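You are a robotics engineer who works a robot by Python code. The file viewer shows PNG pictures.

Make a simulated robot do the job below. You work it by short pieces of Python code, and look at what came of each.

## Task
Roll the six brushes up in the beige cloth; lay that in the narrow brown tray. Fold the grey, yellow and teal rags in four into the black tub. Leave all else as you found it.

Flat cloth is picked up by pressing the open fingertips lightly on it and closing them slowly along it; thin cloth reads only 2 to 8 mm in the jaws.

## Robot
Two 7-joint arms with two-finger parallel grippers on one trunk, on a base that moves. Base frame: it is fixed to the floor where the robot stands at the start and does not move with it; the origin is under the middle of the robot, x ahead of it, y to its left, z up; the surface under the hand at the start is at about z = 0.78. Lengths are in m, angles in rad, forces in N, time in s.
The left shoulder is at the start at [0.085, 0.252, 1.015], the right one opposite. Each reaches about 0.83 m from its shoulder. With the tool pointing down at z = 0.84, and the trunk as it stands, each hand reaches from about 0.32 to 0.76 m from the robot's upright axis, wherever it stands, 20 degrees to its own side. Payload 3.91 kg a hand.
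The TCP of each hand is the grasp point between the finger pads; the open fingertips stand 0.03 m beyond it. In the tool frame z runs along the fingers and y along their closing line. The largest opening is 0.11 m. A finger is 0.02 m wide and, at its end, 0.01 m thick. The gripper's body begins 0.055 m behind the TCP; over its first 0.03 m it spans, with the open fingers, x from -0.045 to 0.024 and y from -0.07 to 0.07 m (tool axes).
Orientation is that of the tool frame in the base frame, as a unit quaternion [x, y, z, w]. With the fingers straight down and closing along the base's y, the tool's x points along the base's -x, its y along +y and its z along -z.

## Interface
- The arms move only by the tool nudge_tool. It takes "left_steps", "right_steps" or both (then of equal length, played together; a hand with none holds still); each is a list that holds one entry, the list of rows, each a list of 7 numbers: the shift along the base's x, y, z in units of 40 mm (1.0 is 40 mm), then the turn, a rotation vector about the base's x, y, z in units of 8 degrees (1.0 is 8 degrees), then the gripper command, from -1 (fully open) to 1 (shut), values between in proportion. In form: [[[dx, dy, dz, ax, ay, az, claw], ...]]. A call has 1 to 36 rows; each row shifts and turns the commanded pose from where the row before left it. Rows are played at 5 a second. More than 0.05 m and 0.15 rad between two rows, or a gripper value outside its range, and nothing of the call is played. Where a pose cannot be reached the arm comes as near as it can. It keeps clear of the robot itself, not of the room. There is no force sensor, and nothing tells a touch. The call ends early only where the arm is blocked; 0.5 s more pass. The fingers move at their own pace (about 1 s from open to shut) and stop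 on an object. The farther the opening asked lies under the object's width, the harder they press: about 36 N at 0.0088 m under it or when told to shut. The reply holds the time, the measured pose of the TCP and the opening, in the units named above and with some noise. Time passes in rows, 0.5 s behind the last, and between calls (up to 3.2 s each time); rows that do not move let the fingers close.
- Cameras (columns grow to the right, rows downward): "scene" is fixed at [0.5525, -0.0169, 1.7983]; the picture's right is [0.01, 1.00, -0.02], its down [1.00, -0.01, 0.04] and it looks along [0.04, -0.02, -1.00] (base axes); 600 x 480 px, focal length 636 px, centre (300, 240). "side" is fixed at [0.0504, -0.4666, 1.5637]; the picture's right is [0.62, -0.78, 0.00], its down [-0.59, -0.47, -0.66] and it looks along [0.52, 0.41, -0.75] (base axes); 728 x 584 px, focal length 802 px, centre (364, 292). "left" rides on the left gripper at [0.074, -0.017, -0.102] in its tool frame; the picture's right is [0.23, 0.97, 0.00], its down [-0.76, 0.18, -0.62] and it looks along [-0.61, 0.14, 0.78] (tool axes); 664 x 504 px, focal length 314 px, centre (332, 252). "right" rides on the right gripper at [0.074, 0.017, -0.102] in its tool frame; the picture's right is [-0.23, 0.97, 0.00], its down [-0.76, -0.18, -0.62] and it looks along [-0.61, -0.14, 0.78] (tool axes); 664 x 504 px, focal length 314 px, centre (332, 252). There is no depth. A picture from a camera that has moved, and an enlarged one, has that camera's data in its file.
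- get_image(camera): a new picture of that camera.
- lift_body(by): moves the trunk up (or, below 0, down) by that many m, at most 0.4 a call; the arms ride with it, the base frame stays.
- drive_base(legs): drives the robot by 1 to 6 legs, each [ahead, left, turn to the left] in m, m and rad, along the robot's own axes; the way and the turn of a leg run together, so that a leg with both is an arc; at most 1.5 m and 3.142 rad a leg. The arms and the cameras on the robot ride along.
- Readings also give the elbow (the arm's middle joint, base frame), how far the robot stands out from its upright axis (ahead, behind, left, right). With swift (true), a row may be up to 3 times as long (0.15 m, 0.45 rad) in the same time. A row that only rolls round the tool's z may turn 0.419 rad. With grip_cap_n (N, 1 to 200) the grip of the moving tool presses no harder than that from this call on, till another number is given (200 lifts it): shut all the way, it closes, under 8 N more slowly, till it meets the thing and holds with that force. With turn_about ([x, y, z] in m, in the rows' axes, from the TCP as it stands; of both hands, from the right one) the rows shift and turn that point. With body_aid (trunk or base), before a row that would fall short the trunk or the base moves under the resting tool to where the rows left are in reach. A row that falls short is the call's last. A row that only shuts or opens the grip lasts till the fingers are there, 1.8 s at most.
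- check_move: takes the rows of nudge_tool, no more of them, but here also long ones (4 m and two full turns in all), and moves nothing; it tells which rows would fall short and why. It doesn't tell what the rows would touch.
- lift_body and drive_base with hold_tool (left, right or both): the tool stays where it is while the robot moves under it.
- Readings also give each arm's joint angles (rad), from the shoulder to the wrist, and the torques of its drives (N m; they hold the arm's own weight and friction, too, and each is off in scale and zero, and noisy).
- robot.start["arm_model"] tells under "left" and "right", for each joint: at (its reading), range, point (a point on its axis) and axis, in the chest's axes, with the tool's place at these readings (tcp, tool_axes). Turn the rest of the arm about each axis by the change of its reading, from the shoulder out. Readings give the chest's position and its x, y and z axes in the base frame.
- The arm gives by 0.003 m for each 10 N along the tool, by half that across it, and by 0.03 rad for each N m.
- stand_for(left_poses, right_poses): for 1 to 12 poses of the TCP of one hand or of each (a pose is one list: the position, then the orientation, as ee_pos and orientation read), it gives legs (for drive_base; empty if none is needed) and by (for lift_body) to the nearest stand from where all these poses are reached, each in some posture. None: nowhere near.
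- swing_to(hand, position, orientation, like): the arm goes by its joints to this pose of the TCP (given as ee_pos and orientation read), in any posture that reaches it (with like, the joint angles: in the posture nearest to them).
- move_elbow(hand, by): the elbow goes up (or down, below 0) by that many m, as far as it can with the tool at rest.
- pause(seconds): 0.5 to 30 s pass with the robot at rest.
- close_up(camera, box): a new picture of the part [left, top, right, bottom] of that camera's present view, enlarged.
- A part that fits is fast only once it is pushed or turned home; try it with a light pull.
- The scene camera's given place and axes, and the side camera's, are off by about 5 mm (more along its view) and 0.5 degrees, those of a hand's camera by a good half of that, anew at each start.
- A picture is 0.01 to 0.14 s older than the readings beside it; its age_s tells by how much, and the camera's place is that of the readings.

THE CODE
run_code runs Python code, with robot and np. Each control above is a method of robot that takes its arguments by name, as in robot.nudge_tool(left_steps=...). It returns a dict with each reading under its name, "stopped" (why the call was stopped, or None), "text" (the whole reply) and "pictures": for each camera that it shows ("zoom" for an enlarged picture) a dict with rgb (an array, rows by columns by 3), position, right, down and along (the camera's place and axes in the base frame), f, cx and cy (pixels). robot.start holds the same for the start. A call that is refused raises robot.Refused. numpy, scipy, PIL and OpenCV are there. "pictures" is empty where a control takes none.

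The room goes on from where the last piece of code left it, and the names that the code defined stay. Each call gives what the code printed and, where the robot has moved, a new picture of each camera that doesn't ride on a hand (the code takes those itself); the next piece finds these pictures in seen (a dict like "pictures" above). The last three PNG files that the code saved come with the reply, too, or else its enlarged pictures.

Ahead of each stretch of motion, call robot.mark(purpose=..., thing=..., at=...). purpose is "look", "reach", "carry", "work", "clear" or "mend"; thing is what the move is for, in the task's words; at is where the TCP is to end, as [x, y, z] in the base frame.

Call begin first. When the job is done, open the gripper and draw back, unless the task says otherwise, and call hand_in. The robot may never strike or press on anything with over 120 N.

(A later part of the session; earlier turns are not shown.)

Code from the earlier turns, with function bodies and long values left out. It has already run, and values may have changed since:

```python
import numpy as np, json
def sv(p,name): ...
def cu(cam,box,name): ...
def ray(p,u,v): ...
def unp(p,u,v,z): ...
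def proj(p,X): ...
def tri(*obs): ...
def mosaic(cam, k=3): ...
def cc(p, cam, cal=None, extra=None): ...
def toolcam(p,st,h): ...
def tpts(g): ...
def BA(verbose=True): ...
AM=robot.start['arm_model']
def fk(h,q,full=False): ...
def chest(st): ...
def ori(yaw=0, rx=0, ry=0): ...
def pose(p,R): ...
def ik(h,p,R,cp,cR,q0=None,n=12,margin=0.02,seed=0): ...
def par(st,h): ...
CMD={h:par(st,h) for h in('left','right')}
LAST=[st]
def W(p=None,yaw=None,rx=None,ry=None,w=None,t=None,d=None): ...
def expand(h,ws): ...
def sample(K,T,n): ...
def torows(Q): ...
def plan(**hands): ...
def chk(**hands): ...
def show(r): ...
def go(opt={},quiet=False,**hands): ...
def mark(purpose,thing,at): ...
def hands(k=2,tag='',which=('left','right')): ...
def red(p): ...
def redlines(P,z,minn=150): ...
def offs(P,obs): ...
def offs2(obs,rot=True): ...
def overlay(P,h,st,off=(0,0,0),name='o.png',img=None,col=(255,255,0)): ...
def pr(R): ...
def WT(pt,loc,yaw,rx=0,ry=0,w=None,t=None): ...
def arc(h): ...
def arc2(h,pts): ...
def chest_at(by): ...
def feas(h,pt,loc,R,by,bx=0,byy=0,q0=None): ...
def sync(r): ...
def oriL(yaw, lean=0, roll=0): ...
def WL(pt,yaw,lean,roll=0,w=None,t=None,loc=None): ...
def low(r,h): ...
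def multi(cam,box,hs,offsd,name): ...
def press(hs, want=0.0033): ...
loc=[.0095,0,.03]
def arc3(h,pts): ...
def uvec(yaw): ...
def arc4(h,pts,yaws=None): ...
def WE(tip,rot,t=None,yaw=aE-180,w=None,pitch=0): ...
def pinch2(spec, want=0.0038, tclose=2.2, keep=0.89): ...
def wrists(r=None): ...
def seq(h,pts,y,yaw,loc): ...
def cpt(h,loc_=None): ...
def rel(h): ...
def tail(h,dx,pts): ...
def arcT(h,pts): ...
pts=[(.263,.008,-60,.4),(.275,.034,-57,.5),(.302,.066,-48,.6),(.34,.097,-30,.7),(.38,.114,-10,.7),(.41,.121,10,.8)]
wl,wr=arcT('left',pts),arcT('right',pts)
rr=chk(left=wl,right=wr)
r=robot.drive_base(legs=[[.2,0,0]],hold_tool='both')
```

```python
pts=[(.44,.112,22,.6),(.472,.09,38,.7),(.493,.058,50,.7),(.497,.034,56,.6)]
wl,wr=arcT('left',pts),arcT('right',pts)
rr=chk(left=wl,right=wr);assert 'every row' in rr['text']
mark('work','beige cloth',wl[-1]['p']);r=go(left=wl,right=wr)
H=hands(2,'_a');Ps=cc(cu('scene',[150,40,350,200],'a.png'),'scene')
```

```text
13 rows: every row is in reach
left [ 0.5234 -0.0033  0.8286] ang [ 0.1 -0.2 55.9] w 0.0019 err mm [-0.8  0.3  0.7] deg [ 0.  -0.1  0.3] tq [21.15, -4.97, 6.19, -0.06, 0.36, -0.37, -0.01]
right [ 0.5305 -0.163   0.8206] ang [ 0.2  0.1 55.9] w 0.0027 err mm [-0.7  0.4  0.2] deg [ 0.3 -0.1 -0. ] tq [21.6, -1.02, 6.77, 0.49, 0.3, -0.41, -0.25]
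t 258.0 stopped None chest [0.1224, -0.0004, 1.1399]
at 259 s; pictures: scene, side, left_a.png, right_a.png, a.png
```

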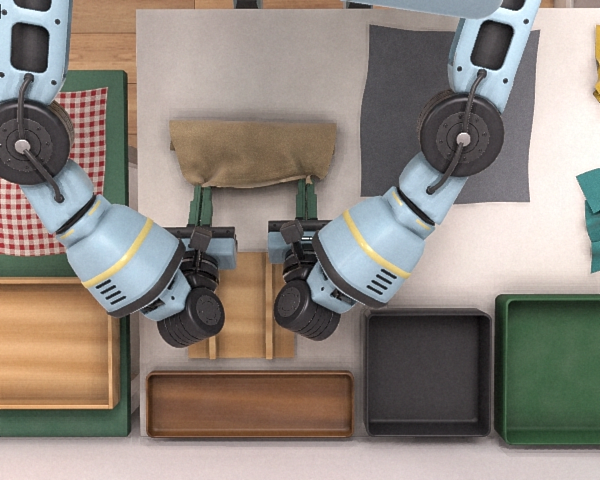

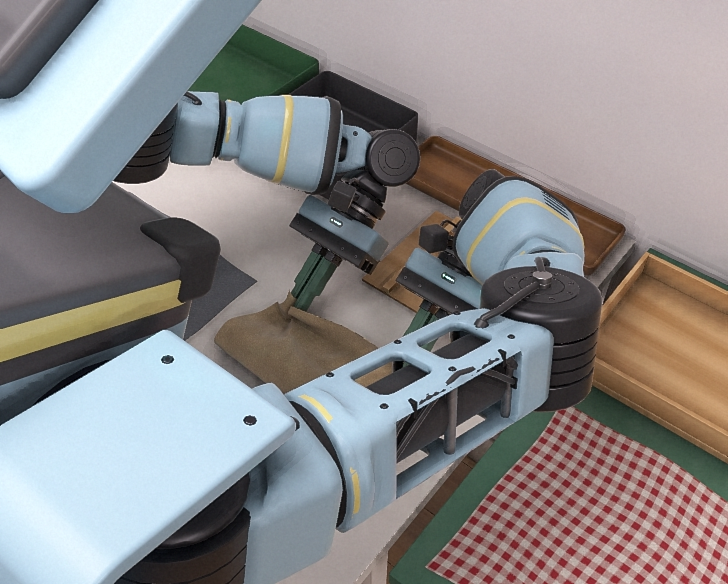

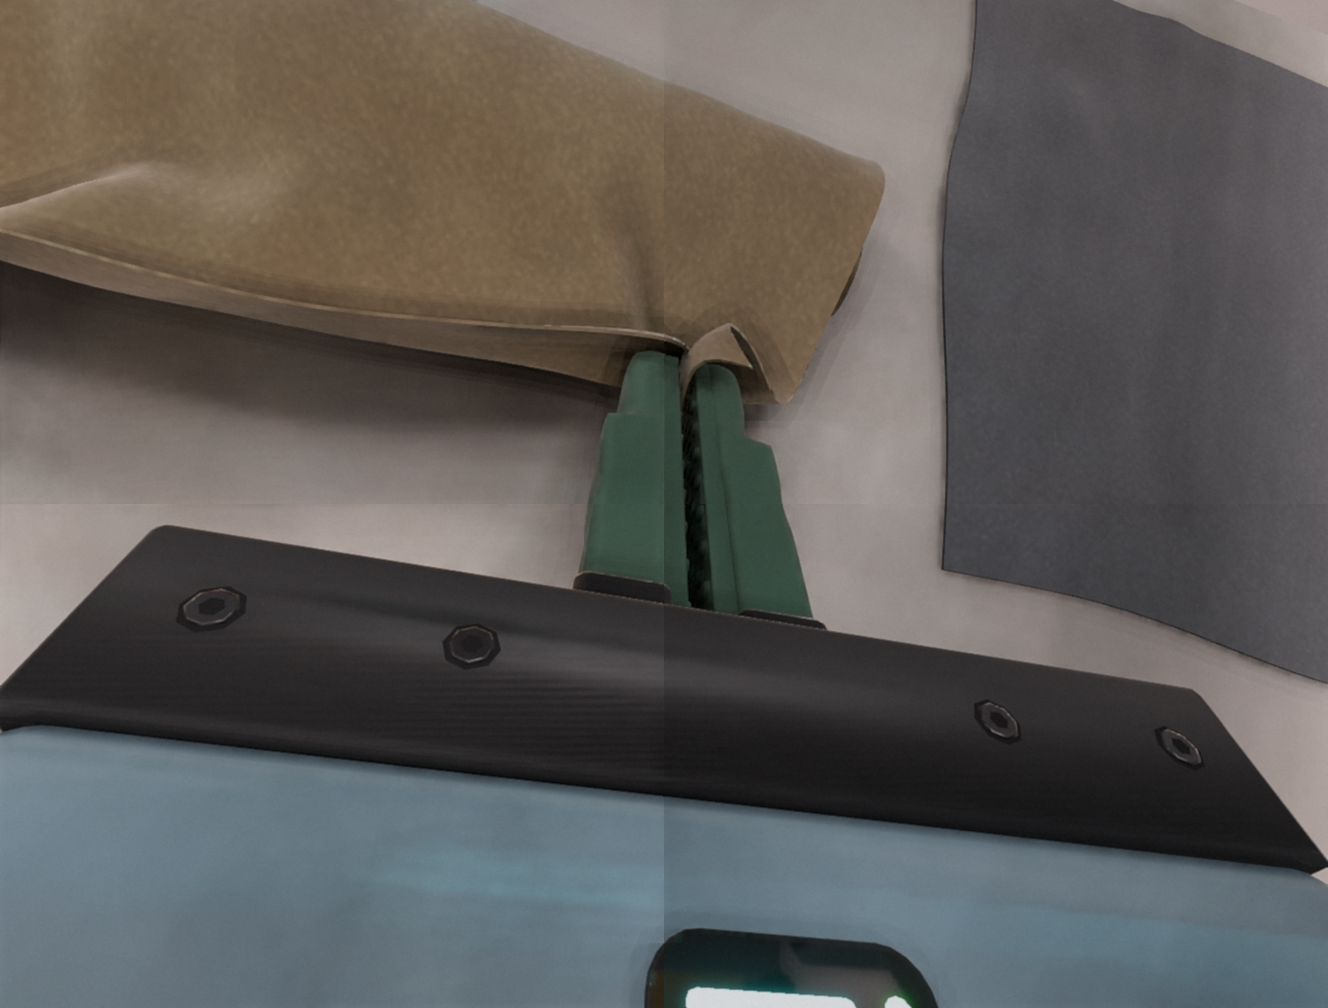

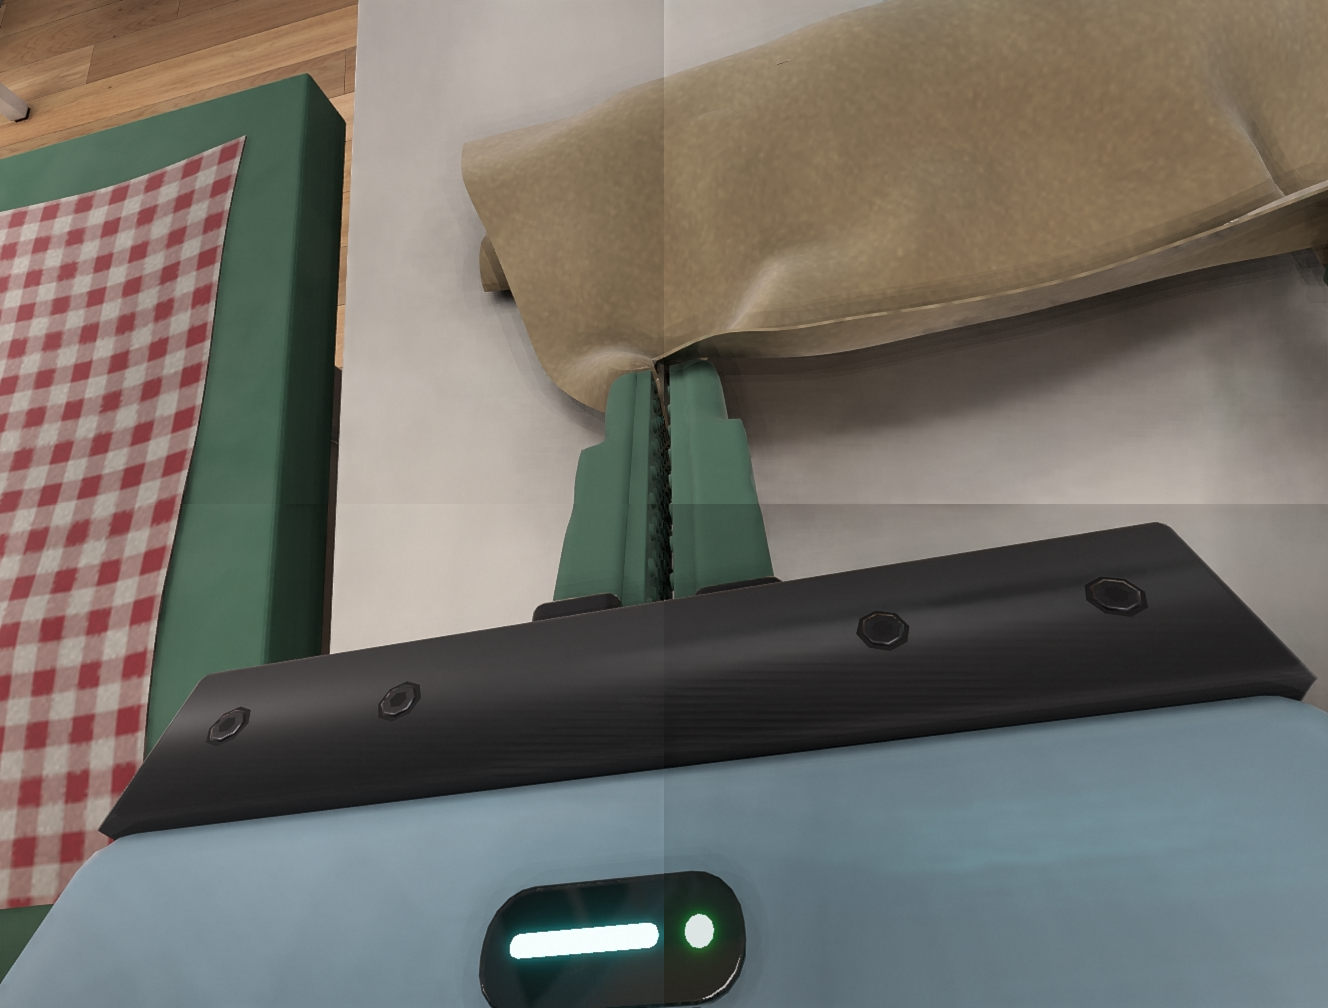

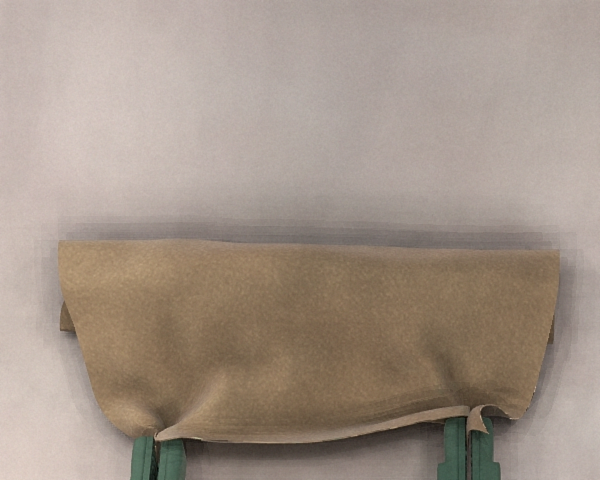

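```python
for u,v,z in[(60,240,.795),(300,245,.795),(558,251,.795),(60,330,.785),(552,343,.785),(300,440,.81),(300,425,.79),(125,432,.795),(525,418,.795)]:
    print((u,v),unp(Ps,u,v,z).round(4))
print(cpt('left'),cpt('right'))
Pd=cc(cu('side',[190,260,390,420],'b.png'),'side')
```

```text
(60, 240) [ 0.397  -0.2145  0.795 ]
(300, 245) [ 0.4013 -0.0891  0.795 ]
(558, 251) [0.4062 0.0458 0.795 ]
(60, 330) [ 0.4427 -0.2175  0.785 ]
(552, 343) [0.453  0.0426 0.785 ]
(300, 440) [ 0.5037 -0.0895  0.81  ]
(300, 425) [ 0.4948 -0.0909  0.79  ]
(125, 432) [ 0.4976 -0.1824  0.795 ]
(525, 418) [0.493  0.0275 0.795 ]
[ 0.494  -0.0036  0.819 ] [ 0.501  -0.1634  0.8115]
at 259 s; pictures: b.png
```

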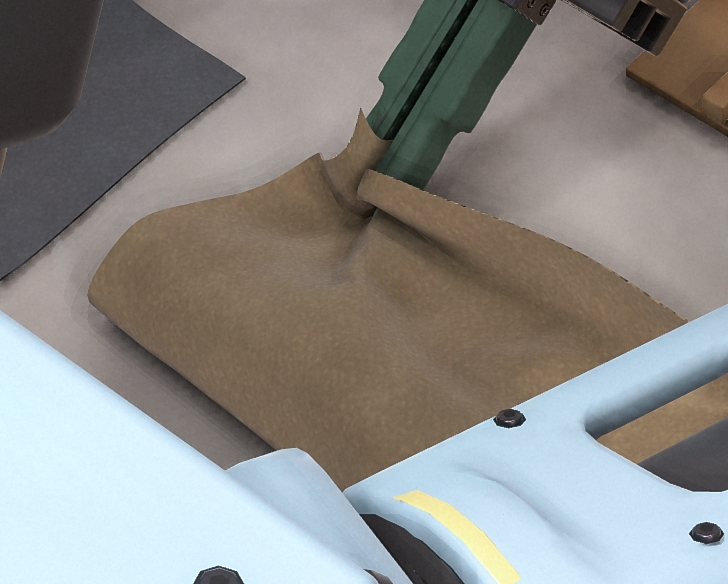

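```python
def rel2(h):
    sg=1 if h=='left' else -1;c=cpt(h);zt=.785 if h=='left' else .7775
    return [WL([c[0]+.006,c[1],zt+.022],0,57,t=.6,loc=loc),
            WL([c[0]+.008,c[1]+sg*.012,zt+.022],0,57,w=.034,t=.9,loc=loc),
            WL([c[0]+.028,c[1]+sg*.013,zt+.034],0,52,w=.04,t=.6,loc=loc),
            WL([c[0]+.045,c[1]+sg*.013,zt+.065],0,42,w=.044,t=.7,loc=loc)]
wl,wr=rel2('left'),rel2('right')
rr=chk(left=wl,right=wr);assert 'every row' in rr['text']
mark('work','beige cloth',wl[0]['p']);go(left=wl[:1],right=wr[:1],quiet=True)
mark('clear','beige cloth',wl[-1]['p']);r=go(left=wl[1:],right=wr[1:])
H=hands(2,'_a');Ps=cc(cu('scene',[150,60,350,220],'a.png'),'scene')
```

```text
14 rows: every row is in reach
left [0.5661 0.0091 0.8666] ang [ 0.   0.1 41.9] w 0.0435 err mm [-0.  -0.3  0.7] deg [ 0.1 -0.1 -0. ] tq [22.99, -3.18, 7.26, -1.96, 0.31, -0.36, 0.03]
right [ 0.5725 -0.1761  0.8587] ang [ 0.1 -0.  41.9] w 0.0437 err mm [-0.6  0.3  0.3] deg [ 0.  -0.1  0.1] tq [23.02, -0.4, 7.14, 0.0, 0.37, -0.46, -0.22]
t 262.8 stopped None chest [0.1223, -0.0002, 1.1393]
at 263 s; pictures: scene, side, left_a.png, right_a.png, a.png
```

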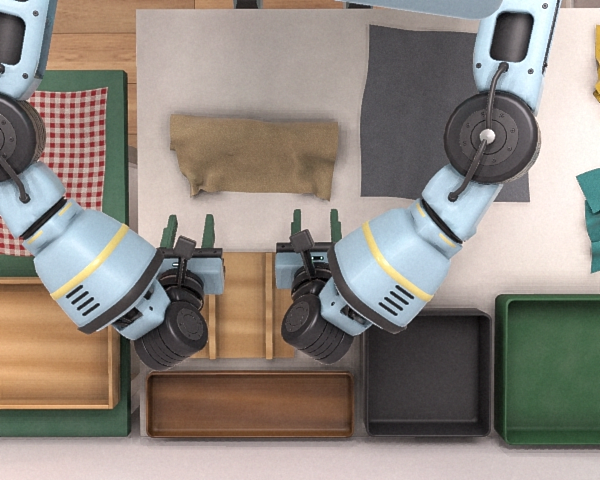

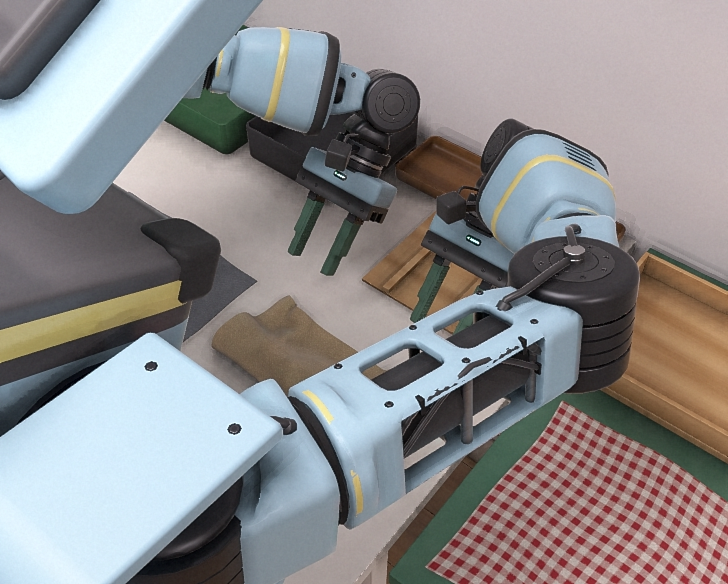

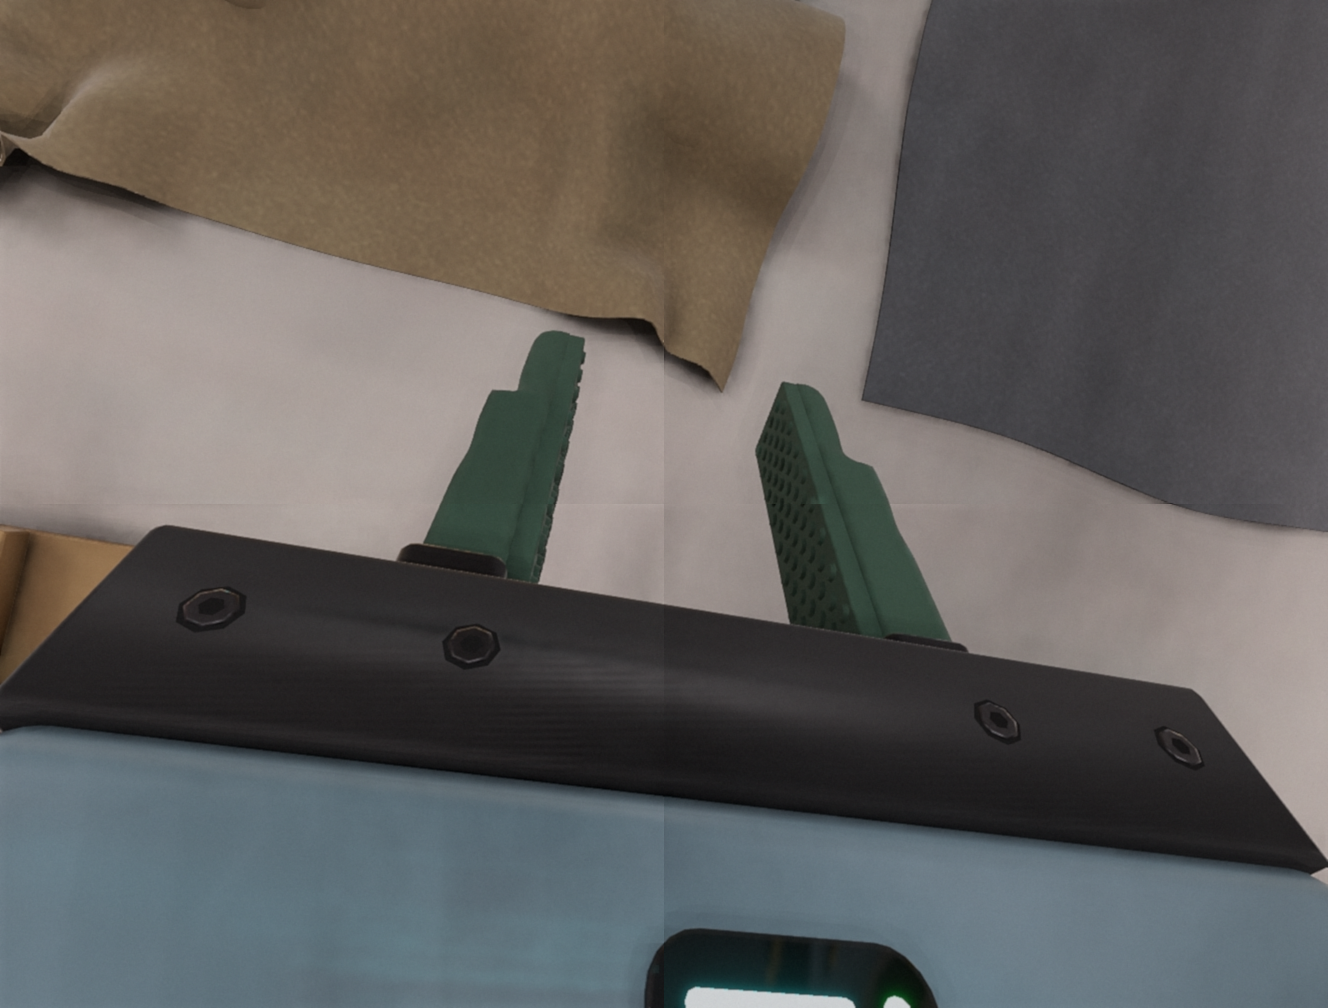

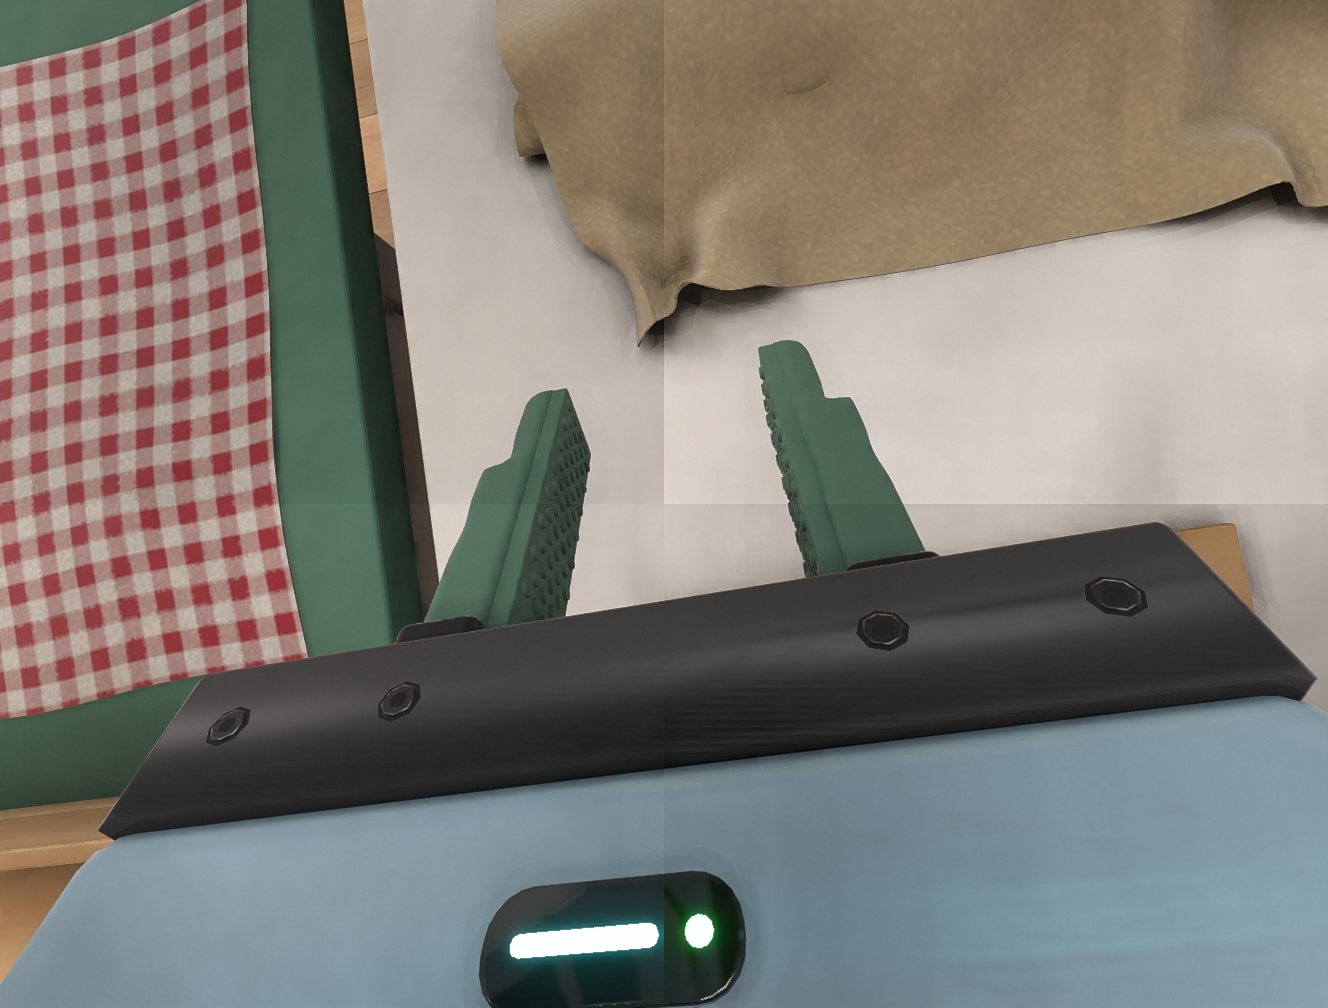

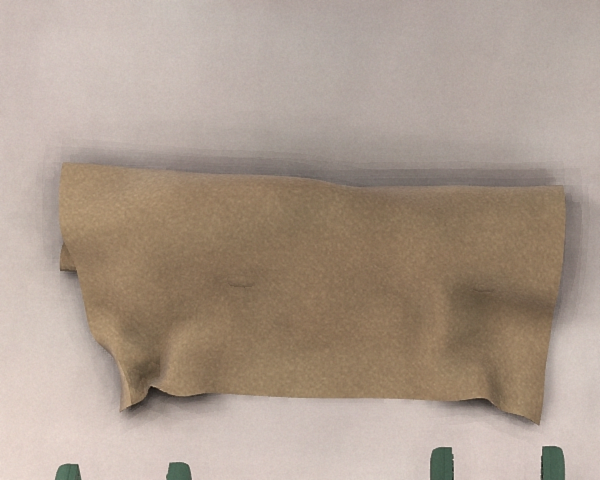

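```python
def camat(h,p,ang,k=2):
    R=ori(*ang);sg=1 if h=='left' else -1
    return dict(position=np.array(p)+R.apply([.074,-.017*sg,-.102]),right=R.apply([.23*sg,.97,0]),down=R.apply([-.76,.18*sg,-.62]),along=R.apply([-.61,.14*sg,.78]),f=314*k,cx=332*k,cy=252*k)
A=camat('left',[.3542,.0091,.8276],[1.3,2.6,-59.7]);B=camat('right',[.3721,-.1773,.8251],[1.6,2.8,-59.7])
def onx(P,u,v,x):
    o,d=ray(P,u,v);return (o+d*(x-o[0])/d[0]).round(4)
for u,v in[(8,238),(135,262),(478,300),(580,325),(497,275),(612,290),(712,310)]:print('L',(u,v),onx(A,u,v,.402))
for u,v in[(697,270),(830,312),(900,300),(1240,195)]:print('R',(u,v),onx(B,u,v,.408))
for u,v,z in[(62,164,.795),(200,173,.795),(310,180,.795),(350,186,.795),(565,186,.795),(60,270,.785),(240,286,.79),(485,290,.79),(310,398,.782),(540,424,.782),(121,410,.79)]:
    print((u,v),unp(Ps,u,v,z).round(4))
import os;print(sorted(os.listdir('.')))
```

```text
L (8, 238) [ 0.402  -0.1403  0.8048]
L (135, 262) [ 0.402  -0.1151  0.8041]
L (478, 300) [ 0.402  -0.0384  0.7953]
L (580, 325) [ 0.402  -0.0122  0.7958]
L (497, 275) [ 0.402  -0.0348  0.7882]
L (612, 290) [ 0.402  -0.0056  0.7853]
L (712, 310) [0.402  0.0217 0.7843]
R (697, 270) [ 0.408  -0.1616  0.7789]
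R (830, 312) [ 0.408  -0.1317  0.7956]
R (900, 300) [ 0.408  -0.1148  0.7963]
R (1240, 195) [ 0.408  -0.036   0.7893]
(62, 164) [ 0.3887 -0.2133  0.795 ]
(200, 173) [ 0.3943 -0.1413  0.795 ]
(310, 180) [ 0.3987 -0.0838  0.795 ]
(350, 186) [ 0.4021 -0.0629  0.795 ]
(565, 186) [0.4036 0.0495 0.795 ]
(60, 270) [ 0.4427 -0.2175  0.785 ]
(240, 286) [ 0.4529 -0.1219  0.79  ]
(485, 290) [0.4567 0.0071 0.79  ]
(310, 398) [ 0.5119 -0.0865  0.782 ]
(540, 424) [0.5273 0.0356 0.782 ]
(121, 410) [ 0.5173 -0.1858  0.79  ]
['.link', '.mark', '.new', '.shown', 'DM.png', 'LM.png', 'RM.png', 'SM.png', 'SM2.png', 'a.png', 'b.png', 'b1.png', 'b2.png', 'c.png', 'c1.png', 'c2.png', 'left.png', 'left2.png', 'left_a.png', 'now.json', 'o.png', 'o1.png', 'o2.png', 'o3.png', 'pics', 'printed.txt', 'right.png', 'right2.png', 'right_a.png', 's1.png', 's2.png', 's3.png', 't1.png', 't2.png', 'teal0.png', 'z.png', 'z1.png', 'z2.png', 'z3.png']
at 263 s; pictures: none, as the robot has not moved
```

```python
wl=[W([.55,.10,.92],0,0,25,t=1.0),W([.51,.27,.97],0,0,0,t=1.4)]
wr=[W([.53,-.15,.90],25,0,25,w=.06,t=1.0),W([.428,-.076,.875],88,0,0,w=.08,t=1.4)]
rr=chk(left=wl,right=wr)
rr=chk(left=wl+[W(t=1)],right=wr+[W([.428,-.076,.808],t=1)])
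for ry in(-15,-22,-30):
    s=robot.stand_for(right_poses=[pose([.845,-.09,.815],ori(90,0,ry)),pose([.80,-.09,.91],ori(90,0,ry)),pose([.55,-.08,.92],ori(90,0,0))]);print(ry,s['text'])
print(LAST[0]['text'])
```

```text
19 rows: every row is in reach
27 rows: every row is in reach
-15 legs: [[0.0, 0.0, 0.524]]
by: -0.1
-22 legs: [[0.0, 0.0, 0.524]]
by: -0.1
-30 legs: [[0.0, 0.0, 0.524]]
by: -0.1
clock: 262.8
left_ee_pos: [0.5661, 0.0091, 0.8666]
left_orientation: [0.0, 0.934, 0.001, -0.358]
left_grip_width: 0.0435
left_joint angles: [1.983, -0.063, -1.962, 0.773, 2.327, -1.778, 0.784]
left_joint torques: [22.99, -3.18, 7.26, -1.96, 0.31, -0.36, 0.03]
left_elbow: [0.4702, 0.2031, 1.0969]
right_ee_pos: [0.5725, -0.1761, 0.8587]
right_orientation: [-0.001, 0.934, 0.0, -0.358]
right_grip_width: 0.0437
right_joint angles: [1.951, 0.368, -1.836, 1.082, 2.103, -1.831, 0.702]
right_joint torques: [23.02, -0.4, 7.14, 0.0, 0.37, -0.46, -0.22]
right_elbow: [0.458, -0.346, 1.0911]
left joints allow a turn about the tool's z of: [3.84, -2.269]
right joints allow a turn about the tool's z of: [2.443, -3.665]
trunk travel left (down, up): [-0.394, 0.121]
robot x, y, heading: [0.0759, 0.0022, 0.001]
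stands out: [0.69, 0.29, 0.31, 0.42]
chest position: [0.1223, -0.0002, 1.1393]
chest axes: [[0.888, -0.002, -0.4599], [0.0023, 1.0, 0.0], [0.4599, -0.001, 0.888]]
at 263 s; pictures: scene, side
```

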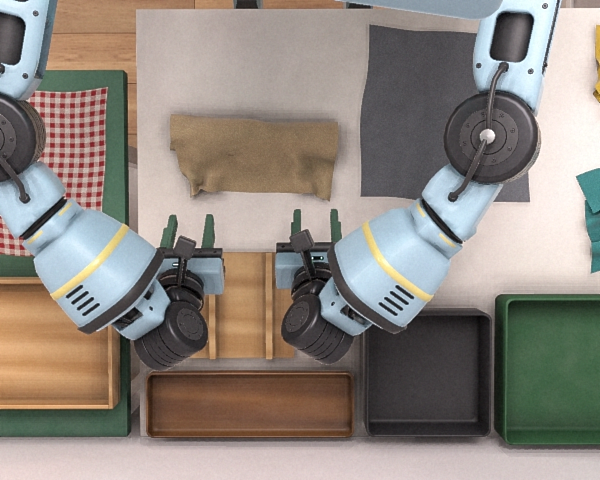

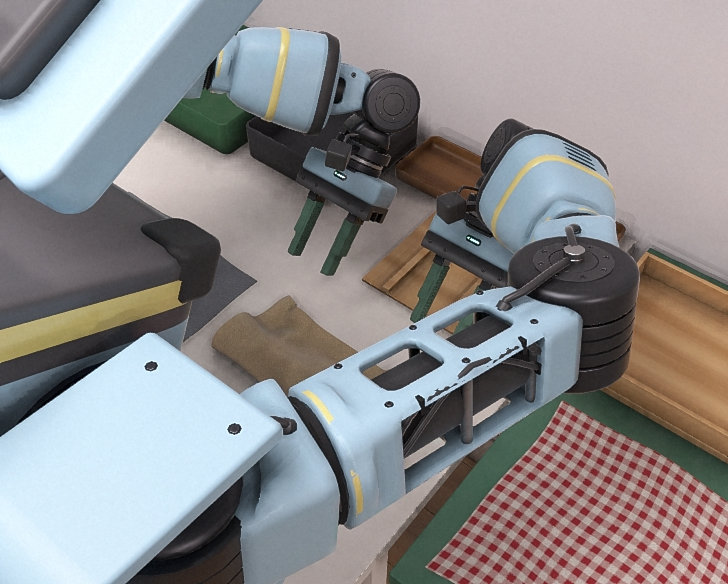

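```python
for by in(0.0,-.05,-.1,-.15,-.2):
    for ry in(-20,-30):
        print(by,ry,feas('right',[.845,-.09,.812],[0,0,0],ori(90,0,ry),by,bx=.076),'|',feas('right',[.81,-.09,.90],[0,0,0],ori(90,0,ry),by,bx=.076)[:5],'|',feas('right',[.58,-.08,.91],[0,0,0],ori(90,0,0),by,bx=.076)[:5])
print(AM['right']['range'])
```

```text
0.0 -20 0.000 q[ 2.17 -0.08 -1.73  0.36  1.56 -1.19 -1.09] elbow[ 0.49 -0.19  1.01] wrist[ 0.78 -0.09  0.99] | 0.000 | 0.000
0.0 -30 0.000 q[ 2.21  0.11 -1.81  0.81  1.38 -1.03 -0.76] elbow[ 0.49 -0.26  1.02] wrist[ 0.75 -0.09  0.98] | 0.000 | 0.000
-0.05 -20 0.000 q[ 2.31  0.   -1.69  0.55  1.53 -1.27 -1.  ] elbow[ 0.5  -0.22  0.99] wrist[ 0.78 -0.09  0.99] | 0.000 | 0.000
-0.05 -30 0.000 q[ 2.33  0.15 -1.76  0.89  1.37 -1.12 -0.74] elbow[ 0.5  -0.27  0.99] wrist[ 0.75 -0.09  0.98] | 0.000 | 0.000
-0.1 -20 0.000 q[ 2.43  0.03 -1.64  0.62  1.51 -1.35 -0.97] elbow[ 0.51 -0.23  0.96] wrist[ 0.78 -0.09  0.99] | 0.000 | 0.000
-0.1 -30 0.000 q[ 2.45  0.17 -1.7   0.94  1.38 -1.21 -0.75] elbow[ 0.51 -0.28  0.97] wrist[ 0.75 -0.09  0.98] | 0.000 | 0.000
-0.15 -20 0.000 q[ 2.55  0.04 -1.59  0.62  1.5  -1.44 -0.98] elbow[ 0.51 -0.23  0.94] wrist[ 0.78 -0.09  0.99] | 0.000 | 0.000
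-0.15 -30 0.000 q[ 2.56  0.18 -1.63  0.95  1.39 -1.3  -0.77] elbow[ 0.51 -0.28  0.94] wrist[ 0.75 -0.09  0.98] | 0.000 | 0.000
-0.2 -20 0.000 q[ 2.67  0.01 -1.54  0.57  1.5  -1.52 -1.01] elbow[ 0.51 -0.23  0.91] wrist[ 0.78 -0.09  0.99] | 0.000 | 0.000
-0.2 -30 0.000 q[ 2.67  0.17 -1.57  0.93  1.39 -1.39 -0.8 ] elbow[ 0.51 -0.28  0.91] wrist[ 0.75 -0.09  0.98] | 0.000 | 0.000
[[-1.15192, 2.96706], [-0.40143, 2.56563], [-2.56563, 2.56563], [0.03491, 2.51327], [-2.86234, 2.86234], [-2.00713, 2.00713], [-3.00197, 3.00197]]
at 263 s; pictures: none, as the robot has not moved
```

```python
wl=[W([.55,.10,.92],0,0,25,t=.9),W([.51,.27,.97],0,0,0,t=1.6)]
wr=[W([.53,-.15,.90],25,0,25,w=.06,t=.9),W([.428,-.076,.868],88,0,0,w=.08,t=1.6)]
rr=chk(left=wl,right=wr);assert 'every row' in rr['text']
mark('reach','beige cloth with the brushes',[.428,-.076,.808]);r=go(left=wl,right=wr)
H=hands(2,'_a');Pd=cc(cu('side',[190,290,410,466],'b.png'),'side')
```

```text
17 rows: every row is in reach
left [0.5097 0.2702 0.97  ] ang [-0.  -0.2  0.3] w 0.0435 err mm [-0.3  0.2  0. ] deg [-0.2  0.3  0. ] tq [14.57, -6.81, 9.49, -1.85, -0.01, 0.03, 0.01]
right [ 0.4279 -0.0758  0.8687] ang [88.1  0.1  0.2] w 0.0802 err mm [-0.1  0.2  0.7] deg [0.1 0.2 0.1] tq [16.58, -1.62, 8.11, 1.38, -0.04, -0.01, -0.23]
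t 266.8 stopped None chest [0.1223, -0.0002, 1.1402]
at 267 s; pictures: scene, side, left_a.png, right_a.png, b.png
```

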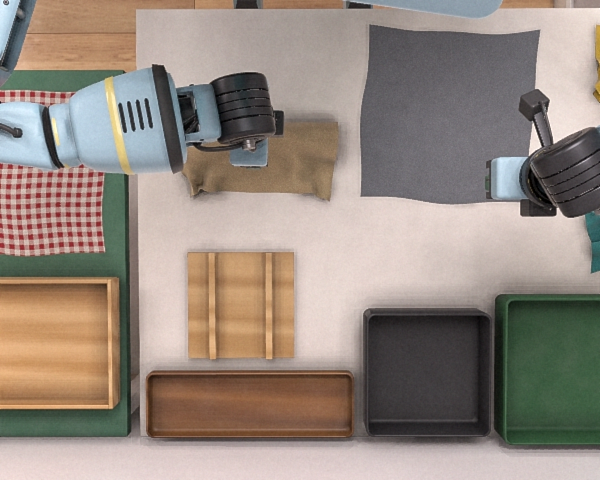

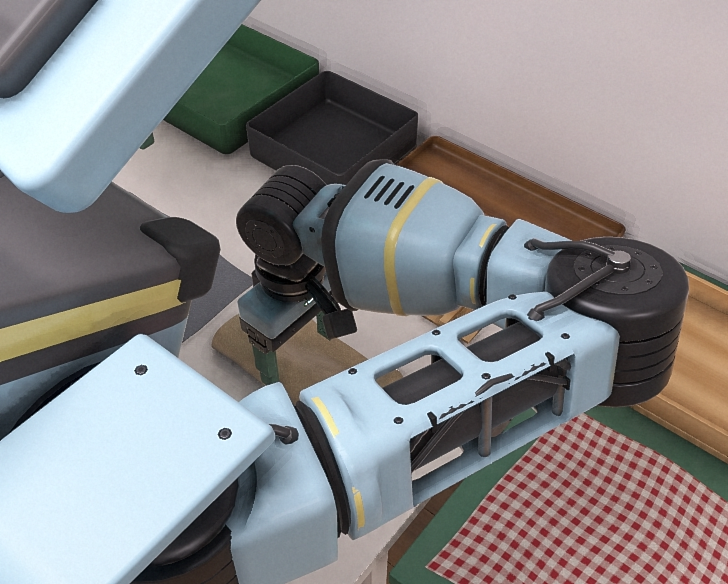

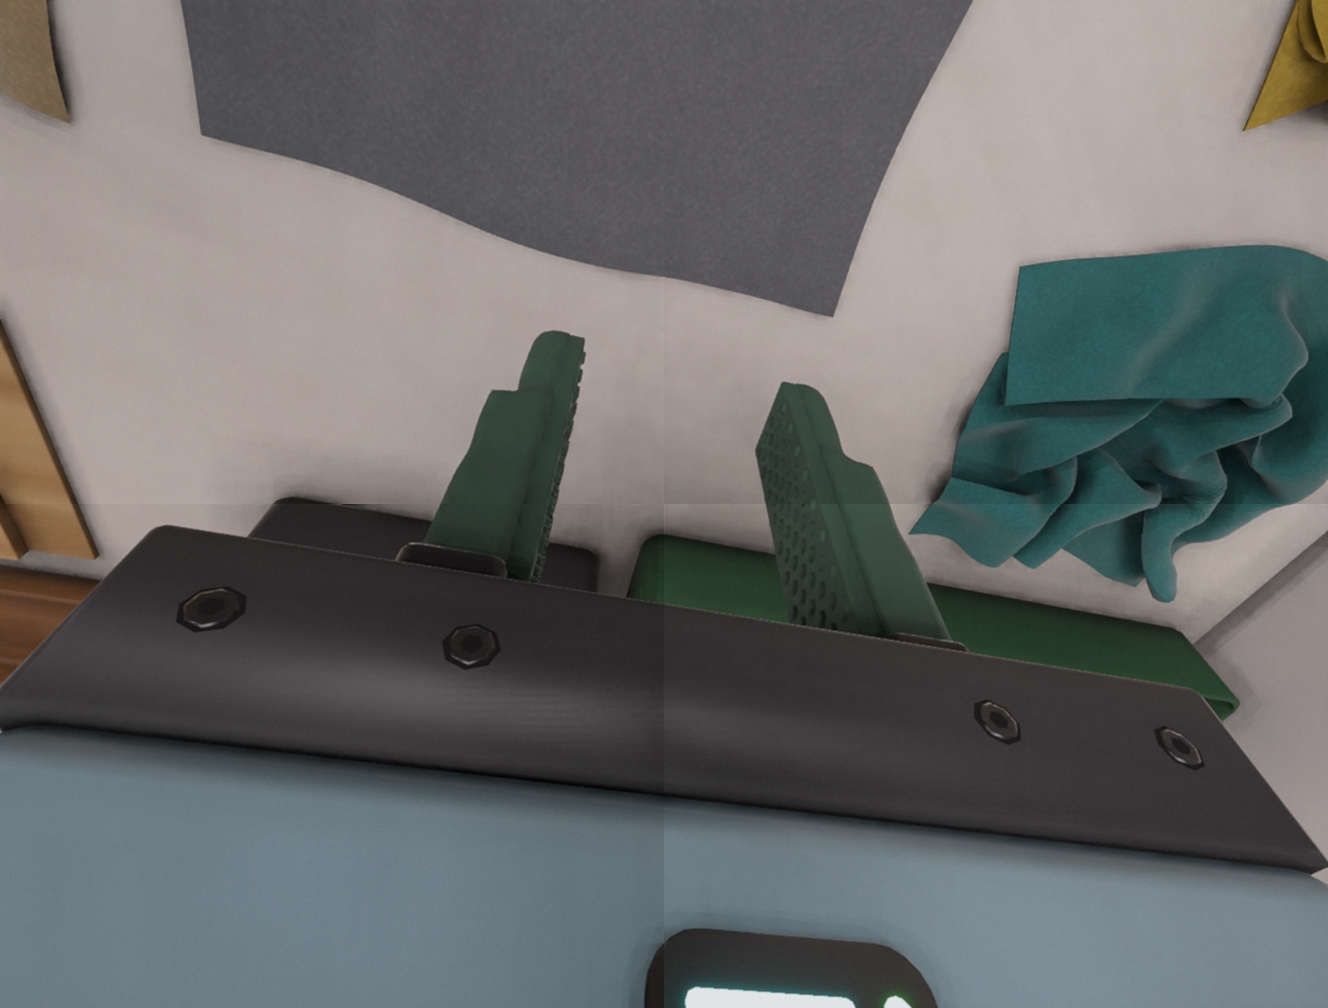

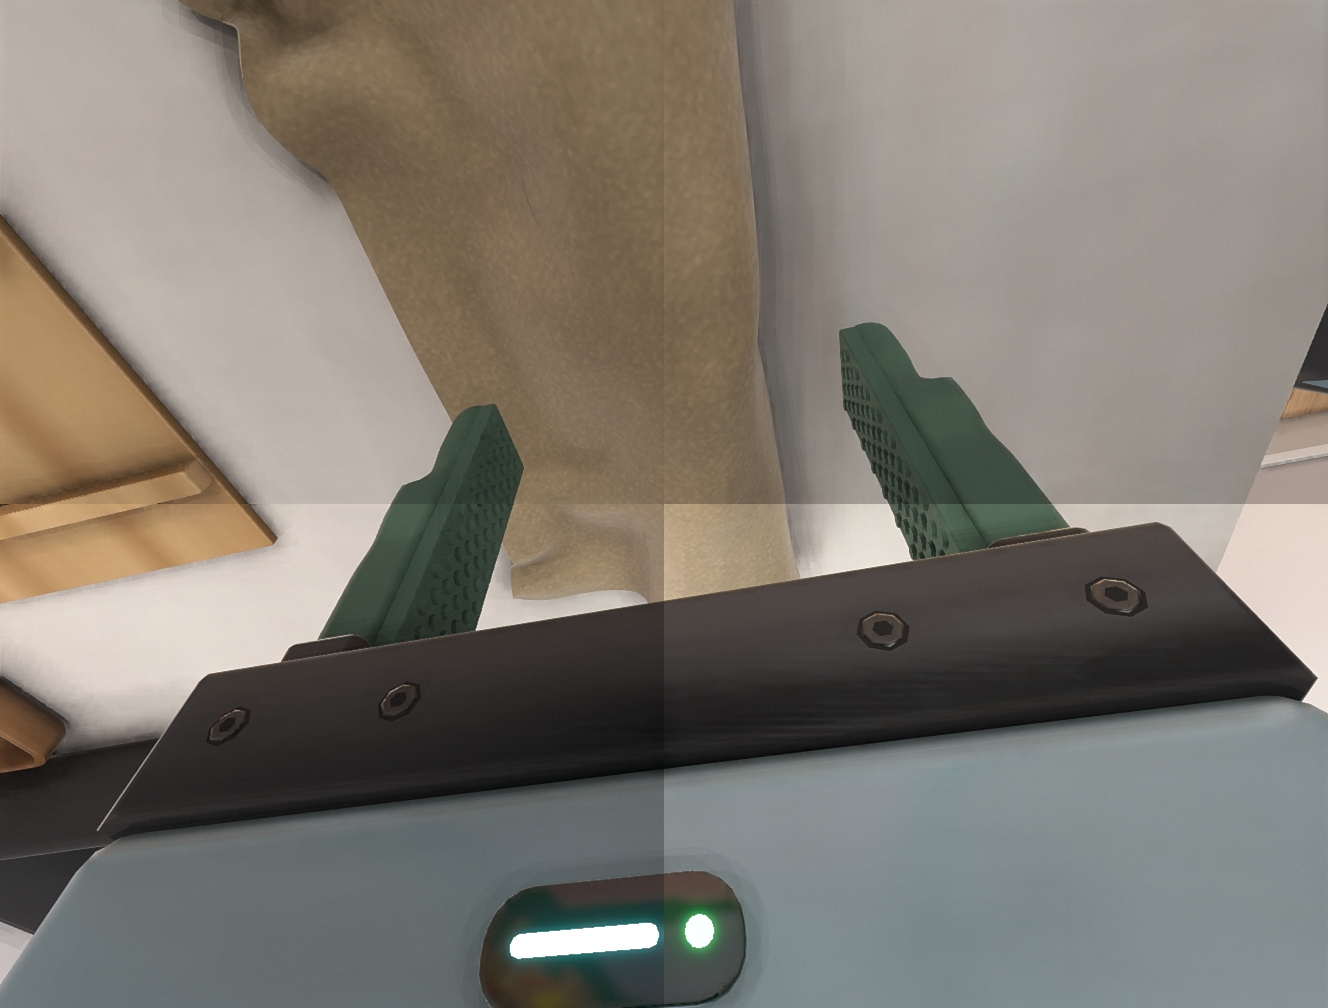

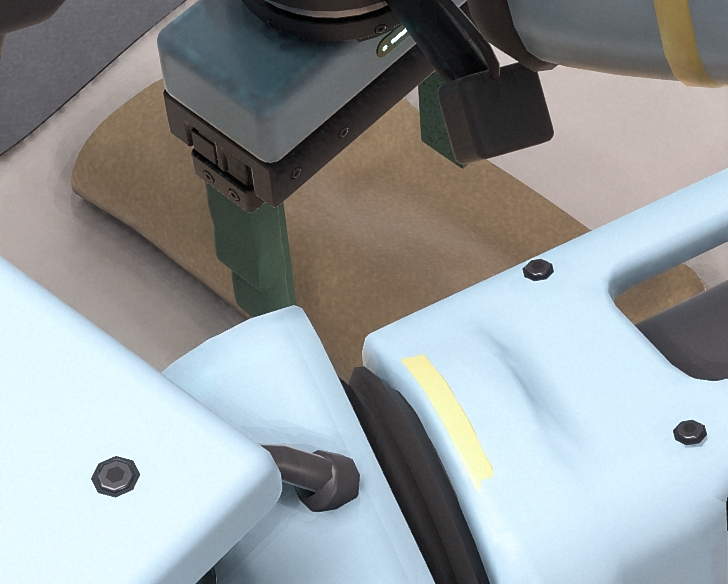

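```python
TEAL1=cc(H['left'],'left');sv(H['left'],'teal1.png')
PR=cc(H['right'],'right')
st=dict(LAST[0]);st['right_ee_pos']=[.428,-.076,.808]
im=overlay(PR,'right',st,name='o.png')
for u,v,z in[(758,280,.788),(757,345,.785),(535,210,.79),(445,410,.778)]:print(unp(PR,u,v,z).round(4))
```

```text
[ 0.3987 -0.0806  0.788 ]
[ 0.4023 -0.0592  0.785 ]
[ 0.4537 -0.1155  0.79  ]
[ 0.5119 -0.0605  0.778 ]
at 267 s; pictures: teal1.png, o.png
```

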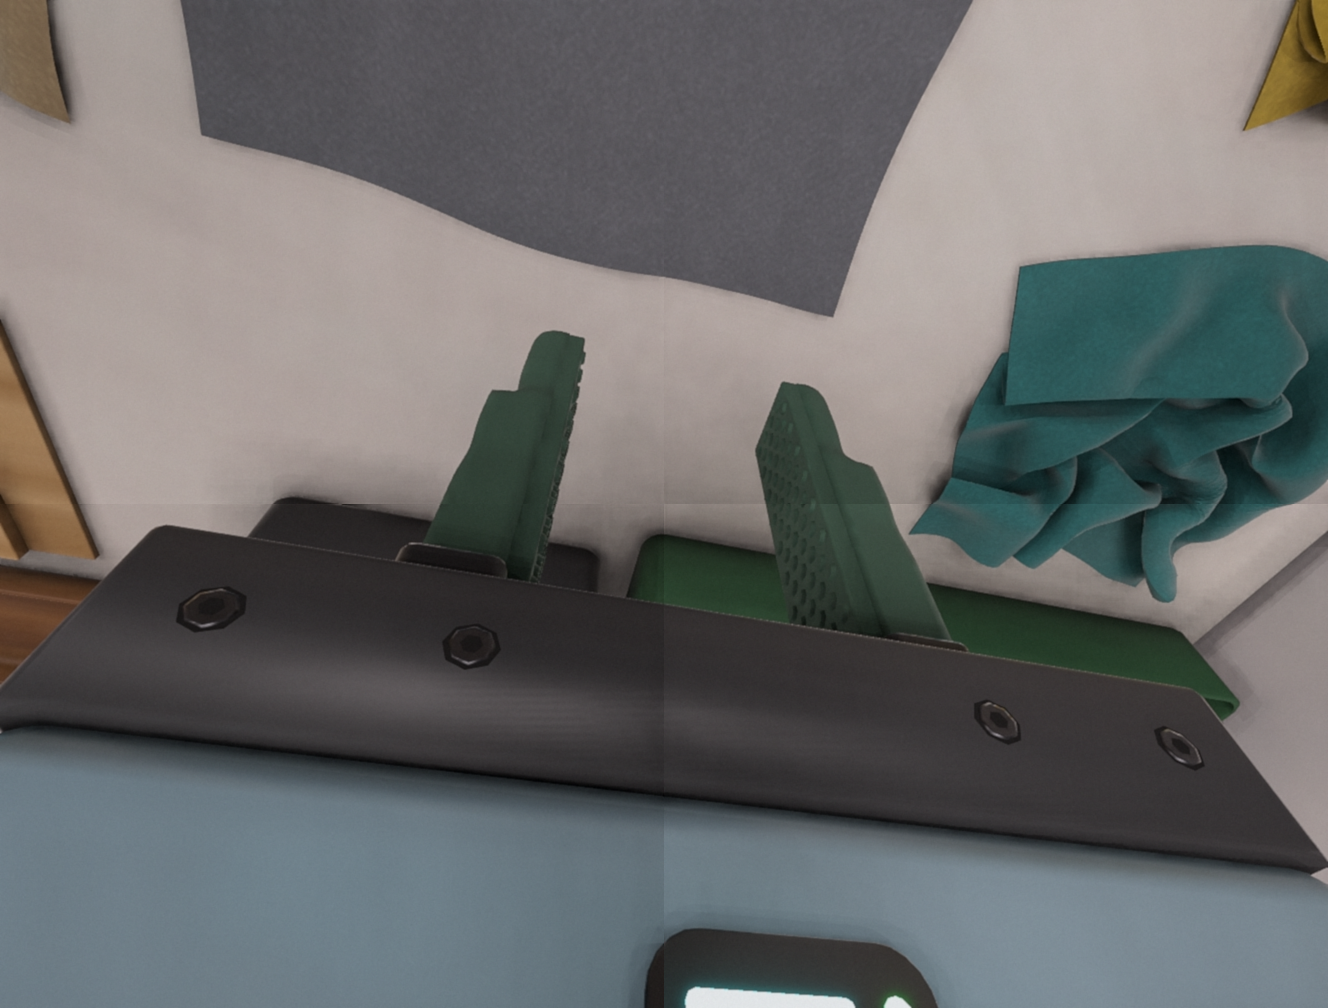

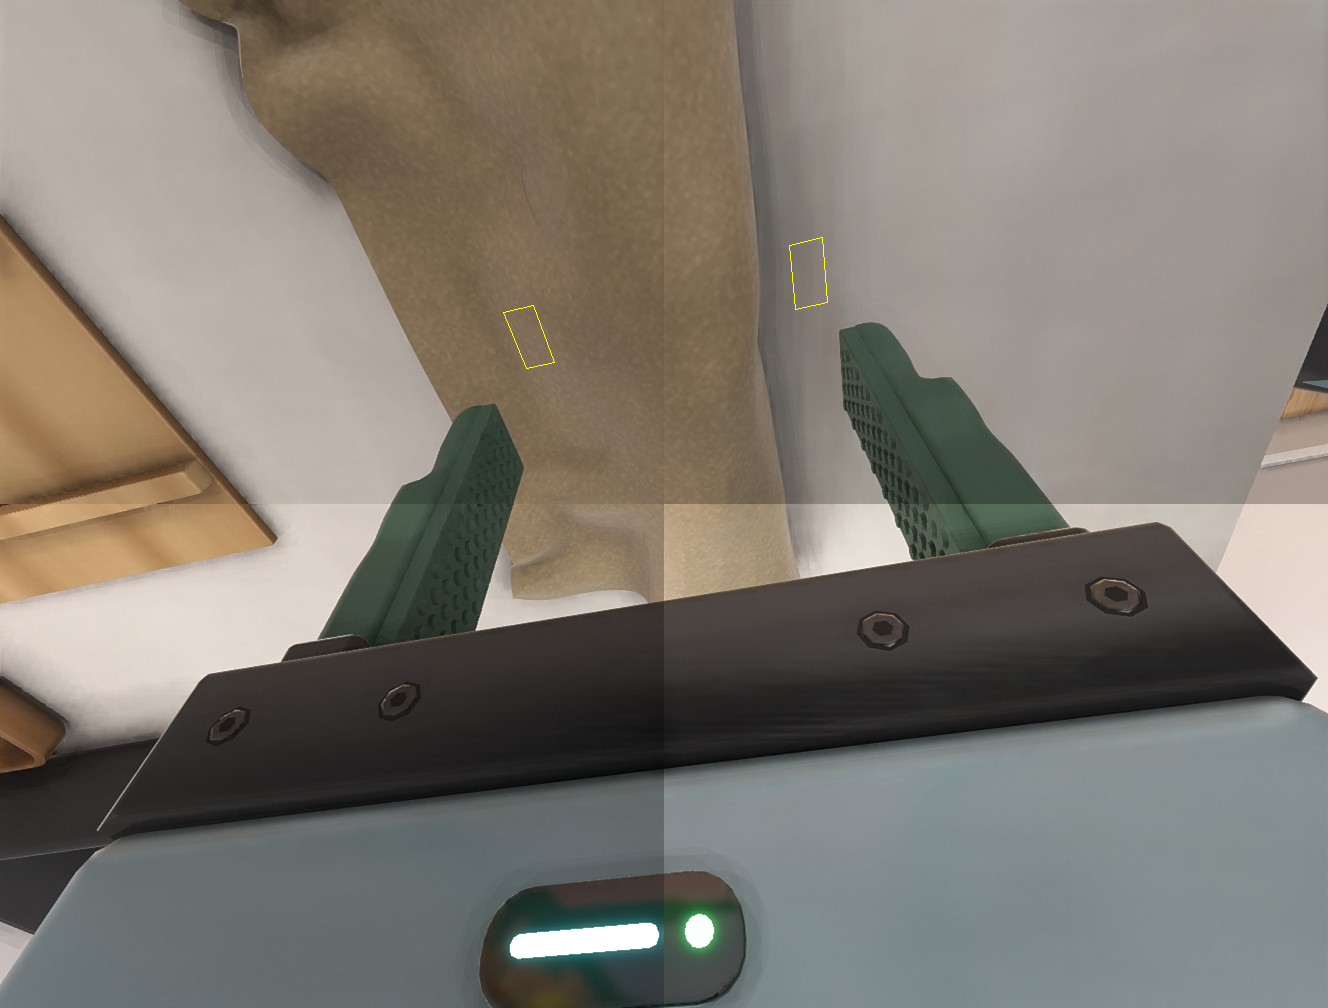

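```python
r=go(right=[W([.4275,-.076,.822],t=.7),W([.4275,-.076,.808],t=.6)])
H=hands(2,'_a',('right',));Pd=cc(cu('side',[190,290,410,466],'b.png'),'side')
```

```text
left [0.5094 0.2701 0.9701] ang [ 0.  -0.2 -0.2] w 0.0435 err mm [-0.6  0.1  0.1] deg [-0.2 -0.2  0. ] tq [14.58, -6.14, 9.54, -2.22, -0.07, 0.07, 0.0]
right [ 0.4271 -0.0757  0.8084] ang [88.1  0.   0.2] w 0.0802 err mm [-0.4  0.3  0.4] deg [0.  0.2 0.1] tq [15.53, -1.5, 7.86, 2.18, -0.22, 0.1, -0.31]
t 268.4 stopped None chest [0.1227, -0.0003, 1.1389]
at 269 s; pictures: scene, side, right_a.png, b.png
```

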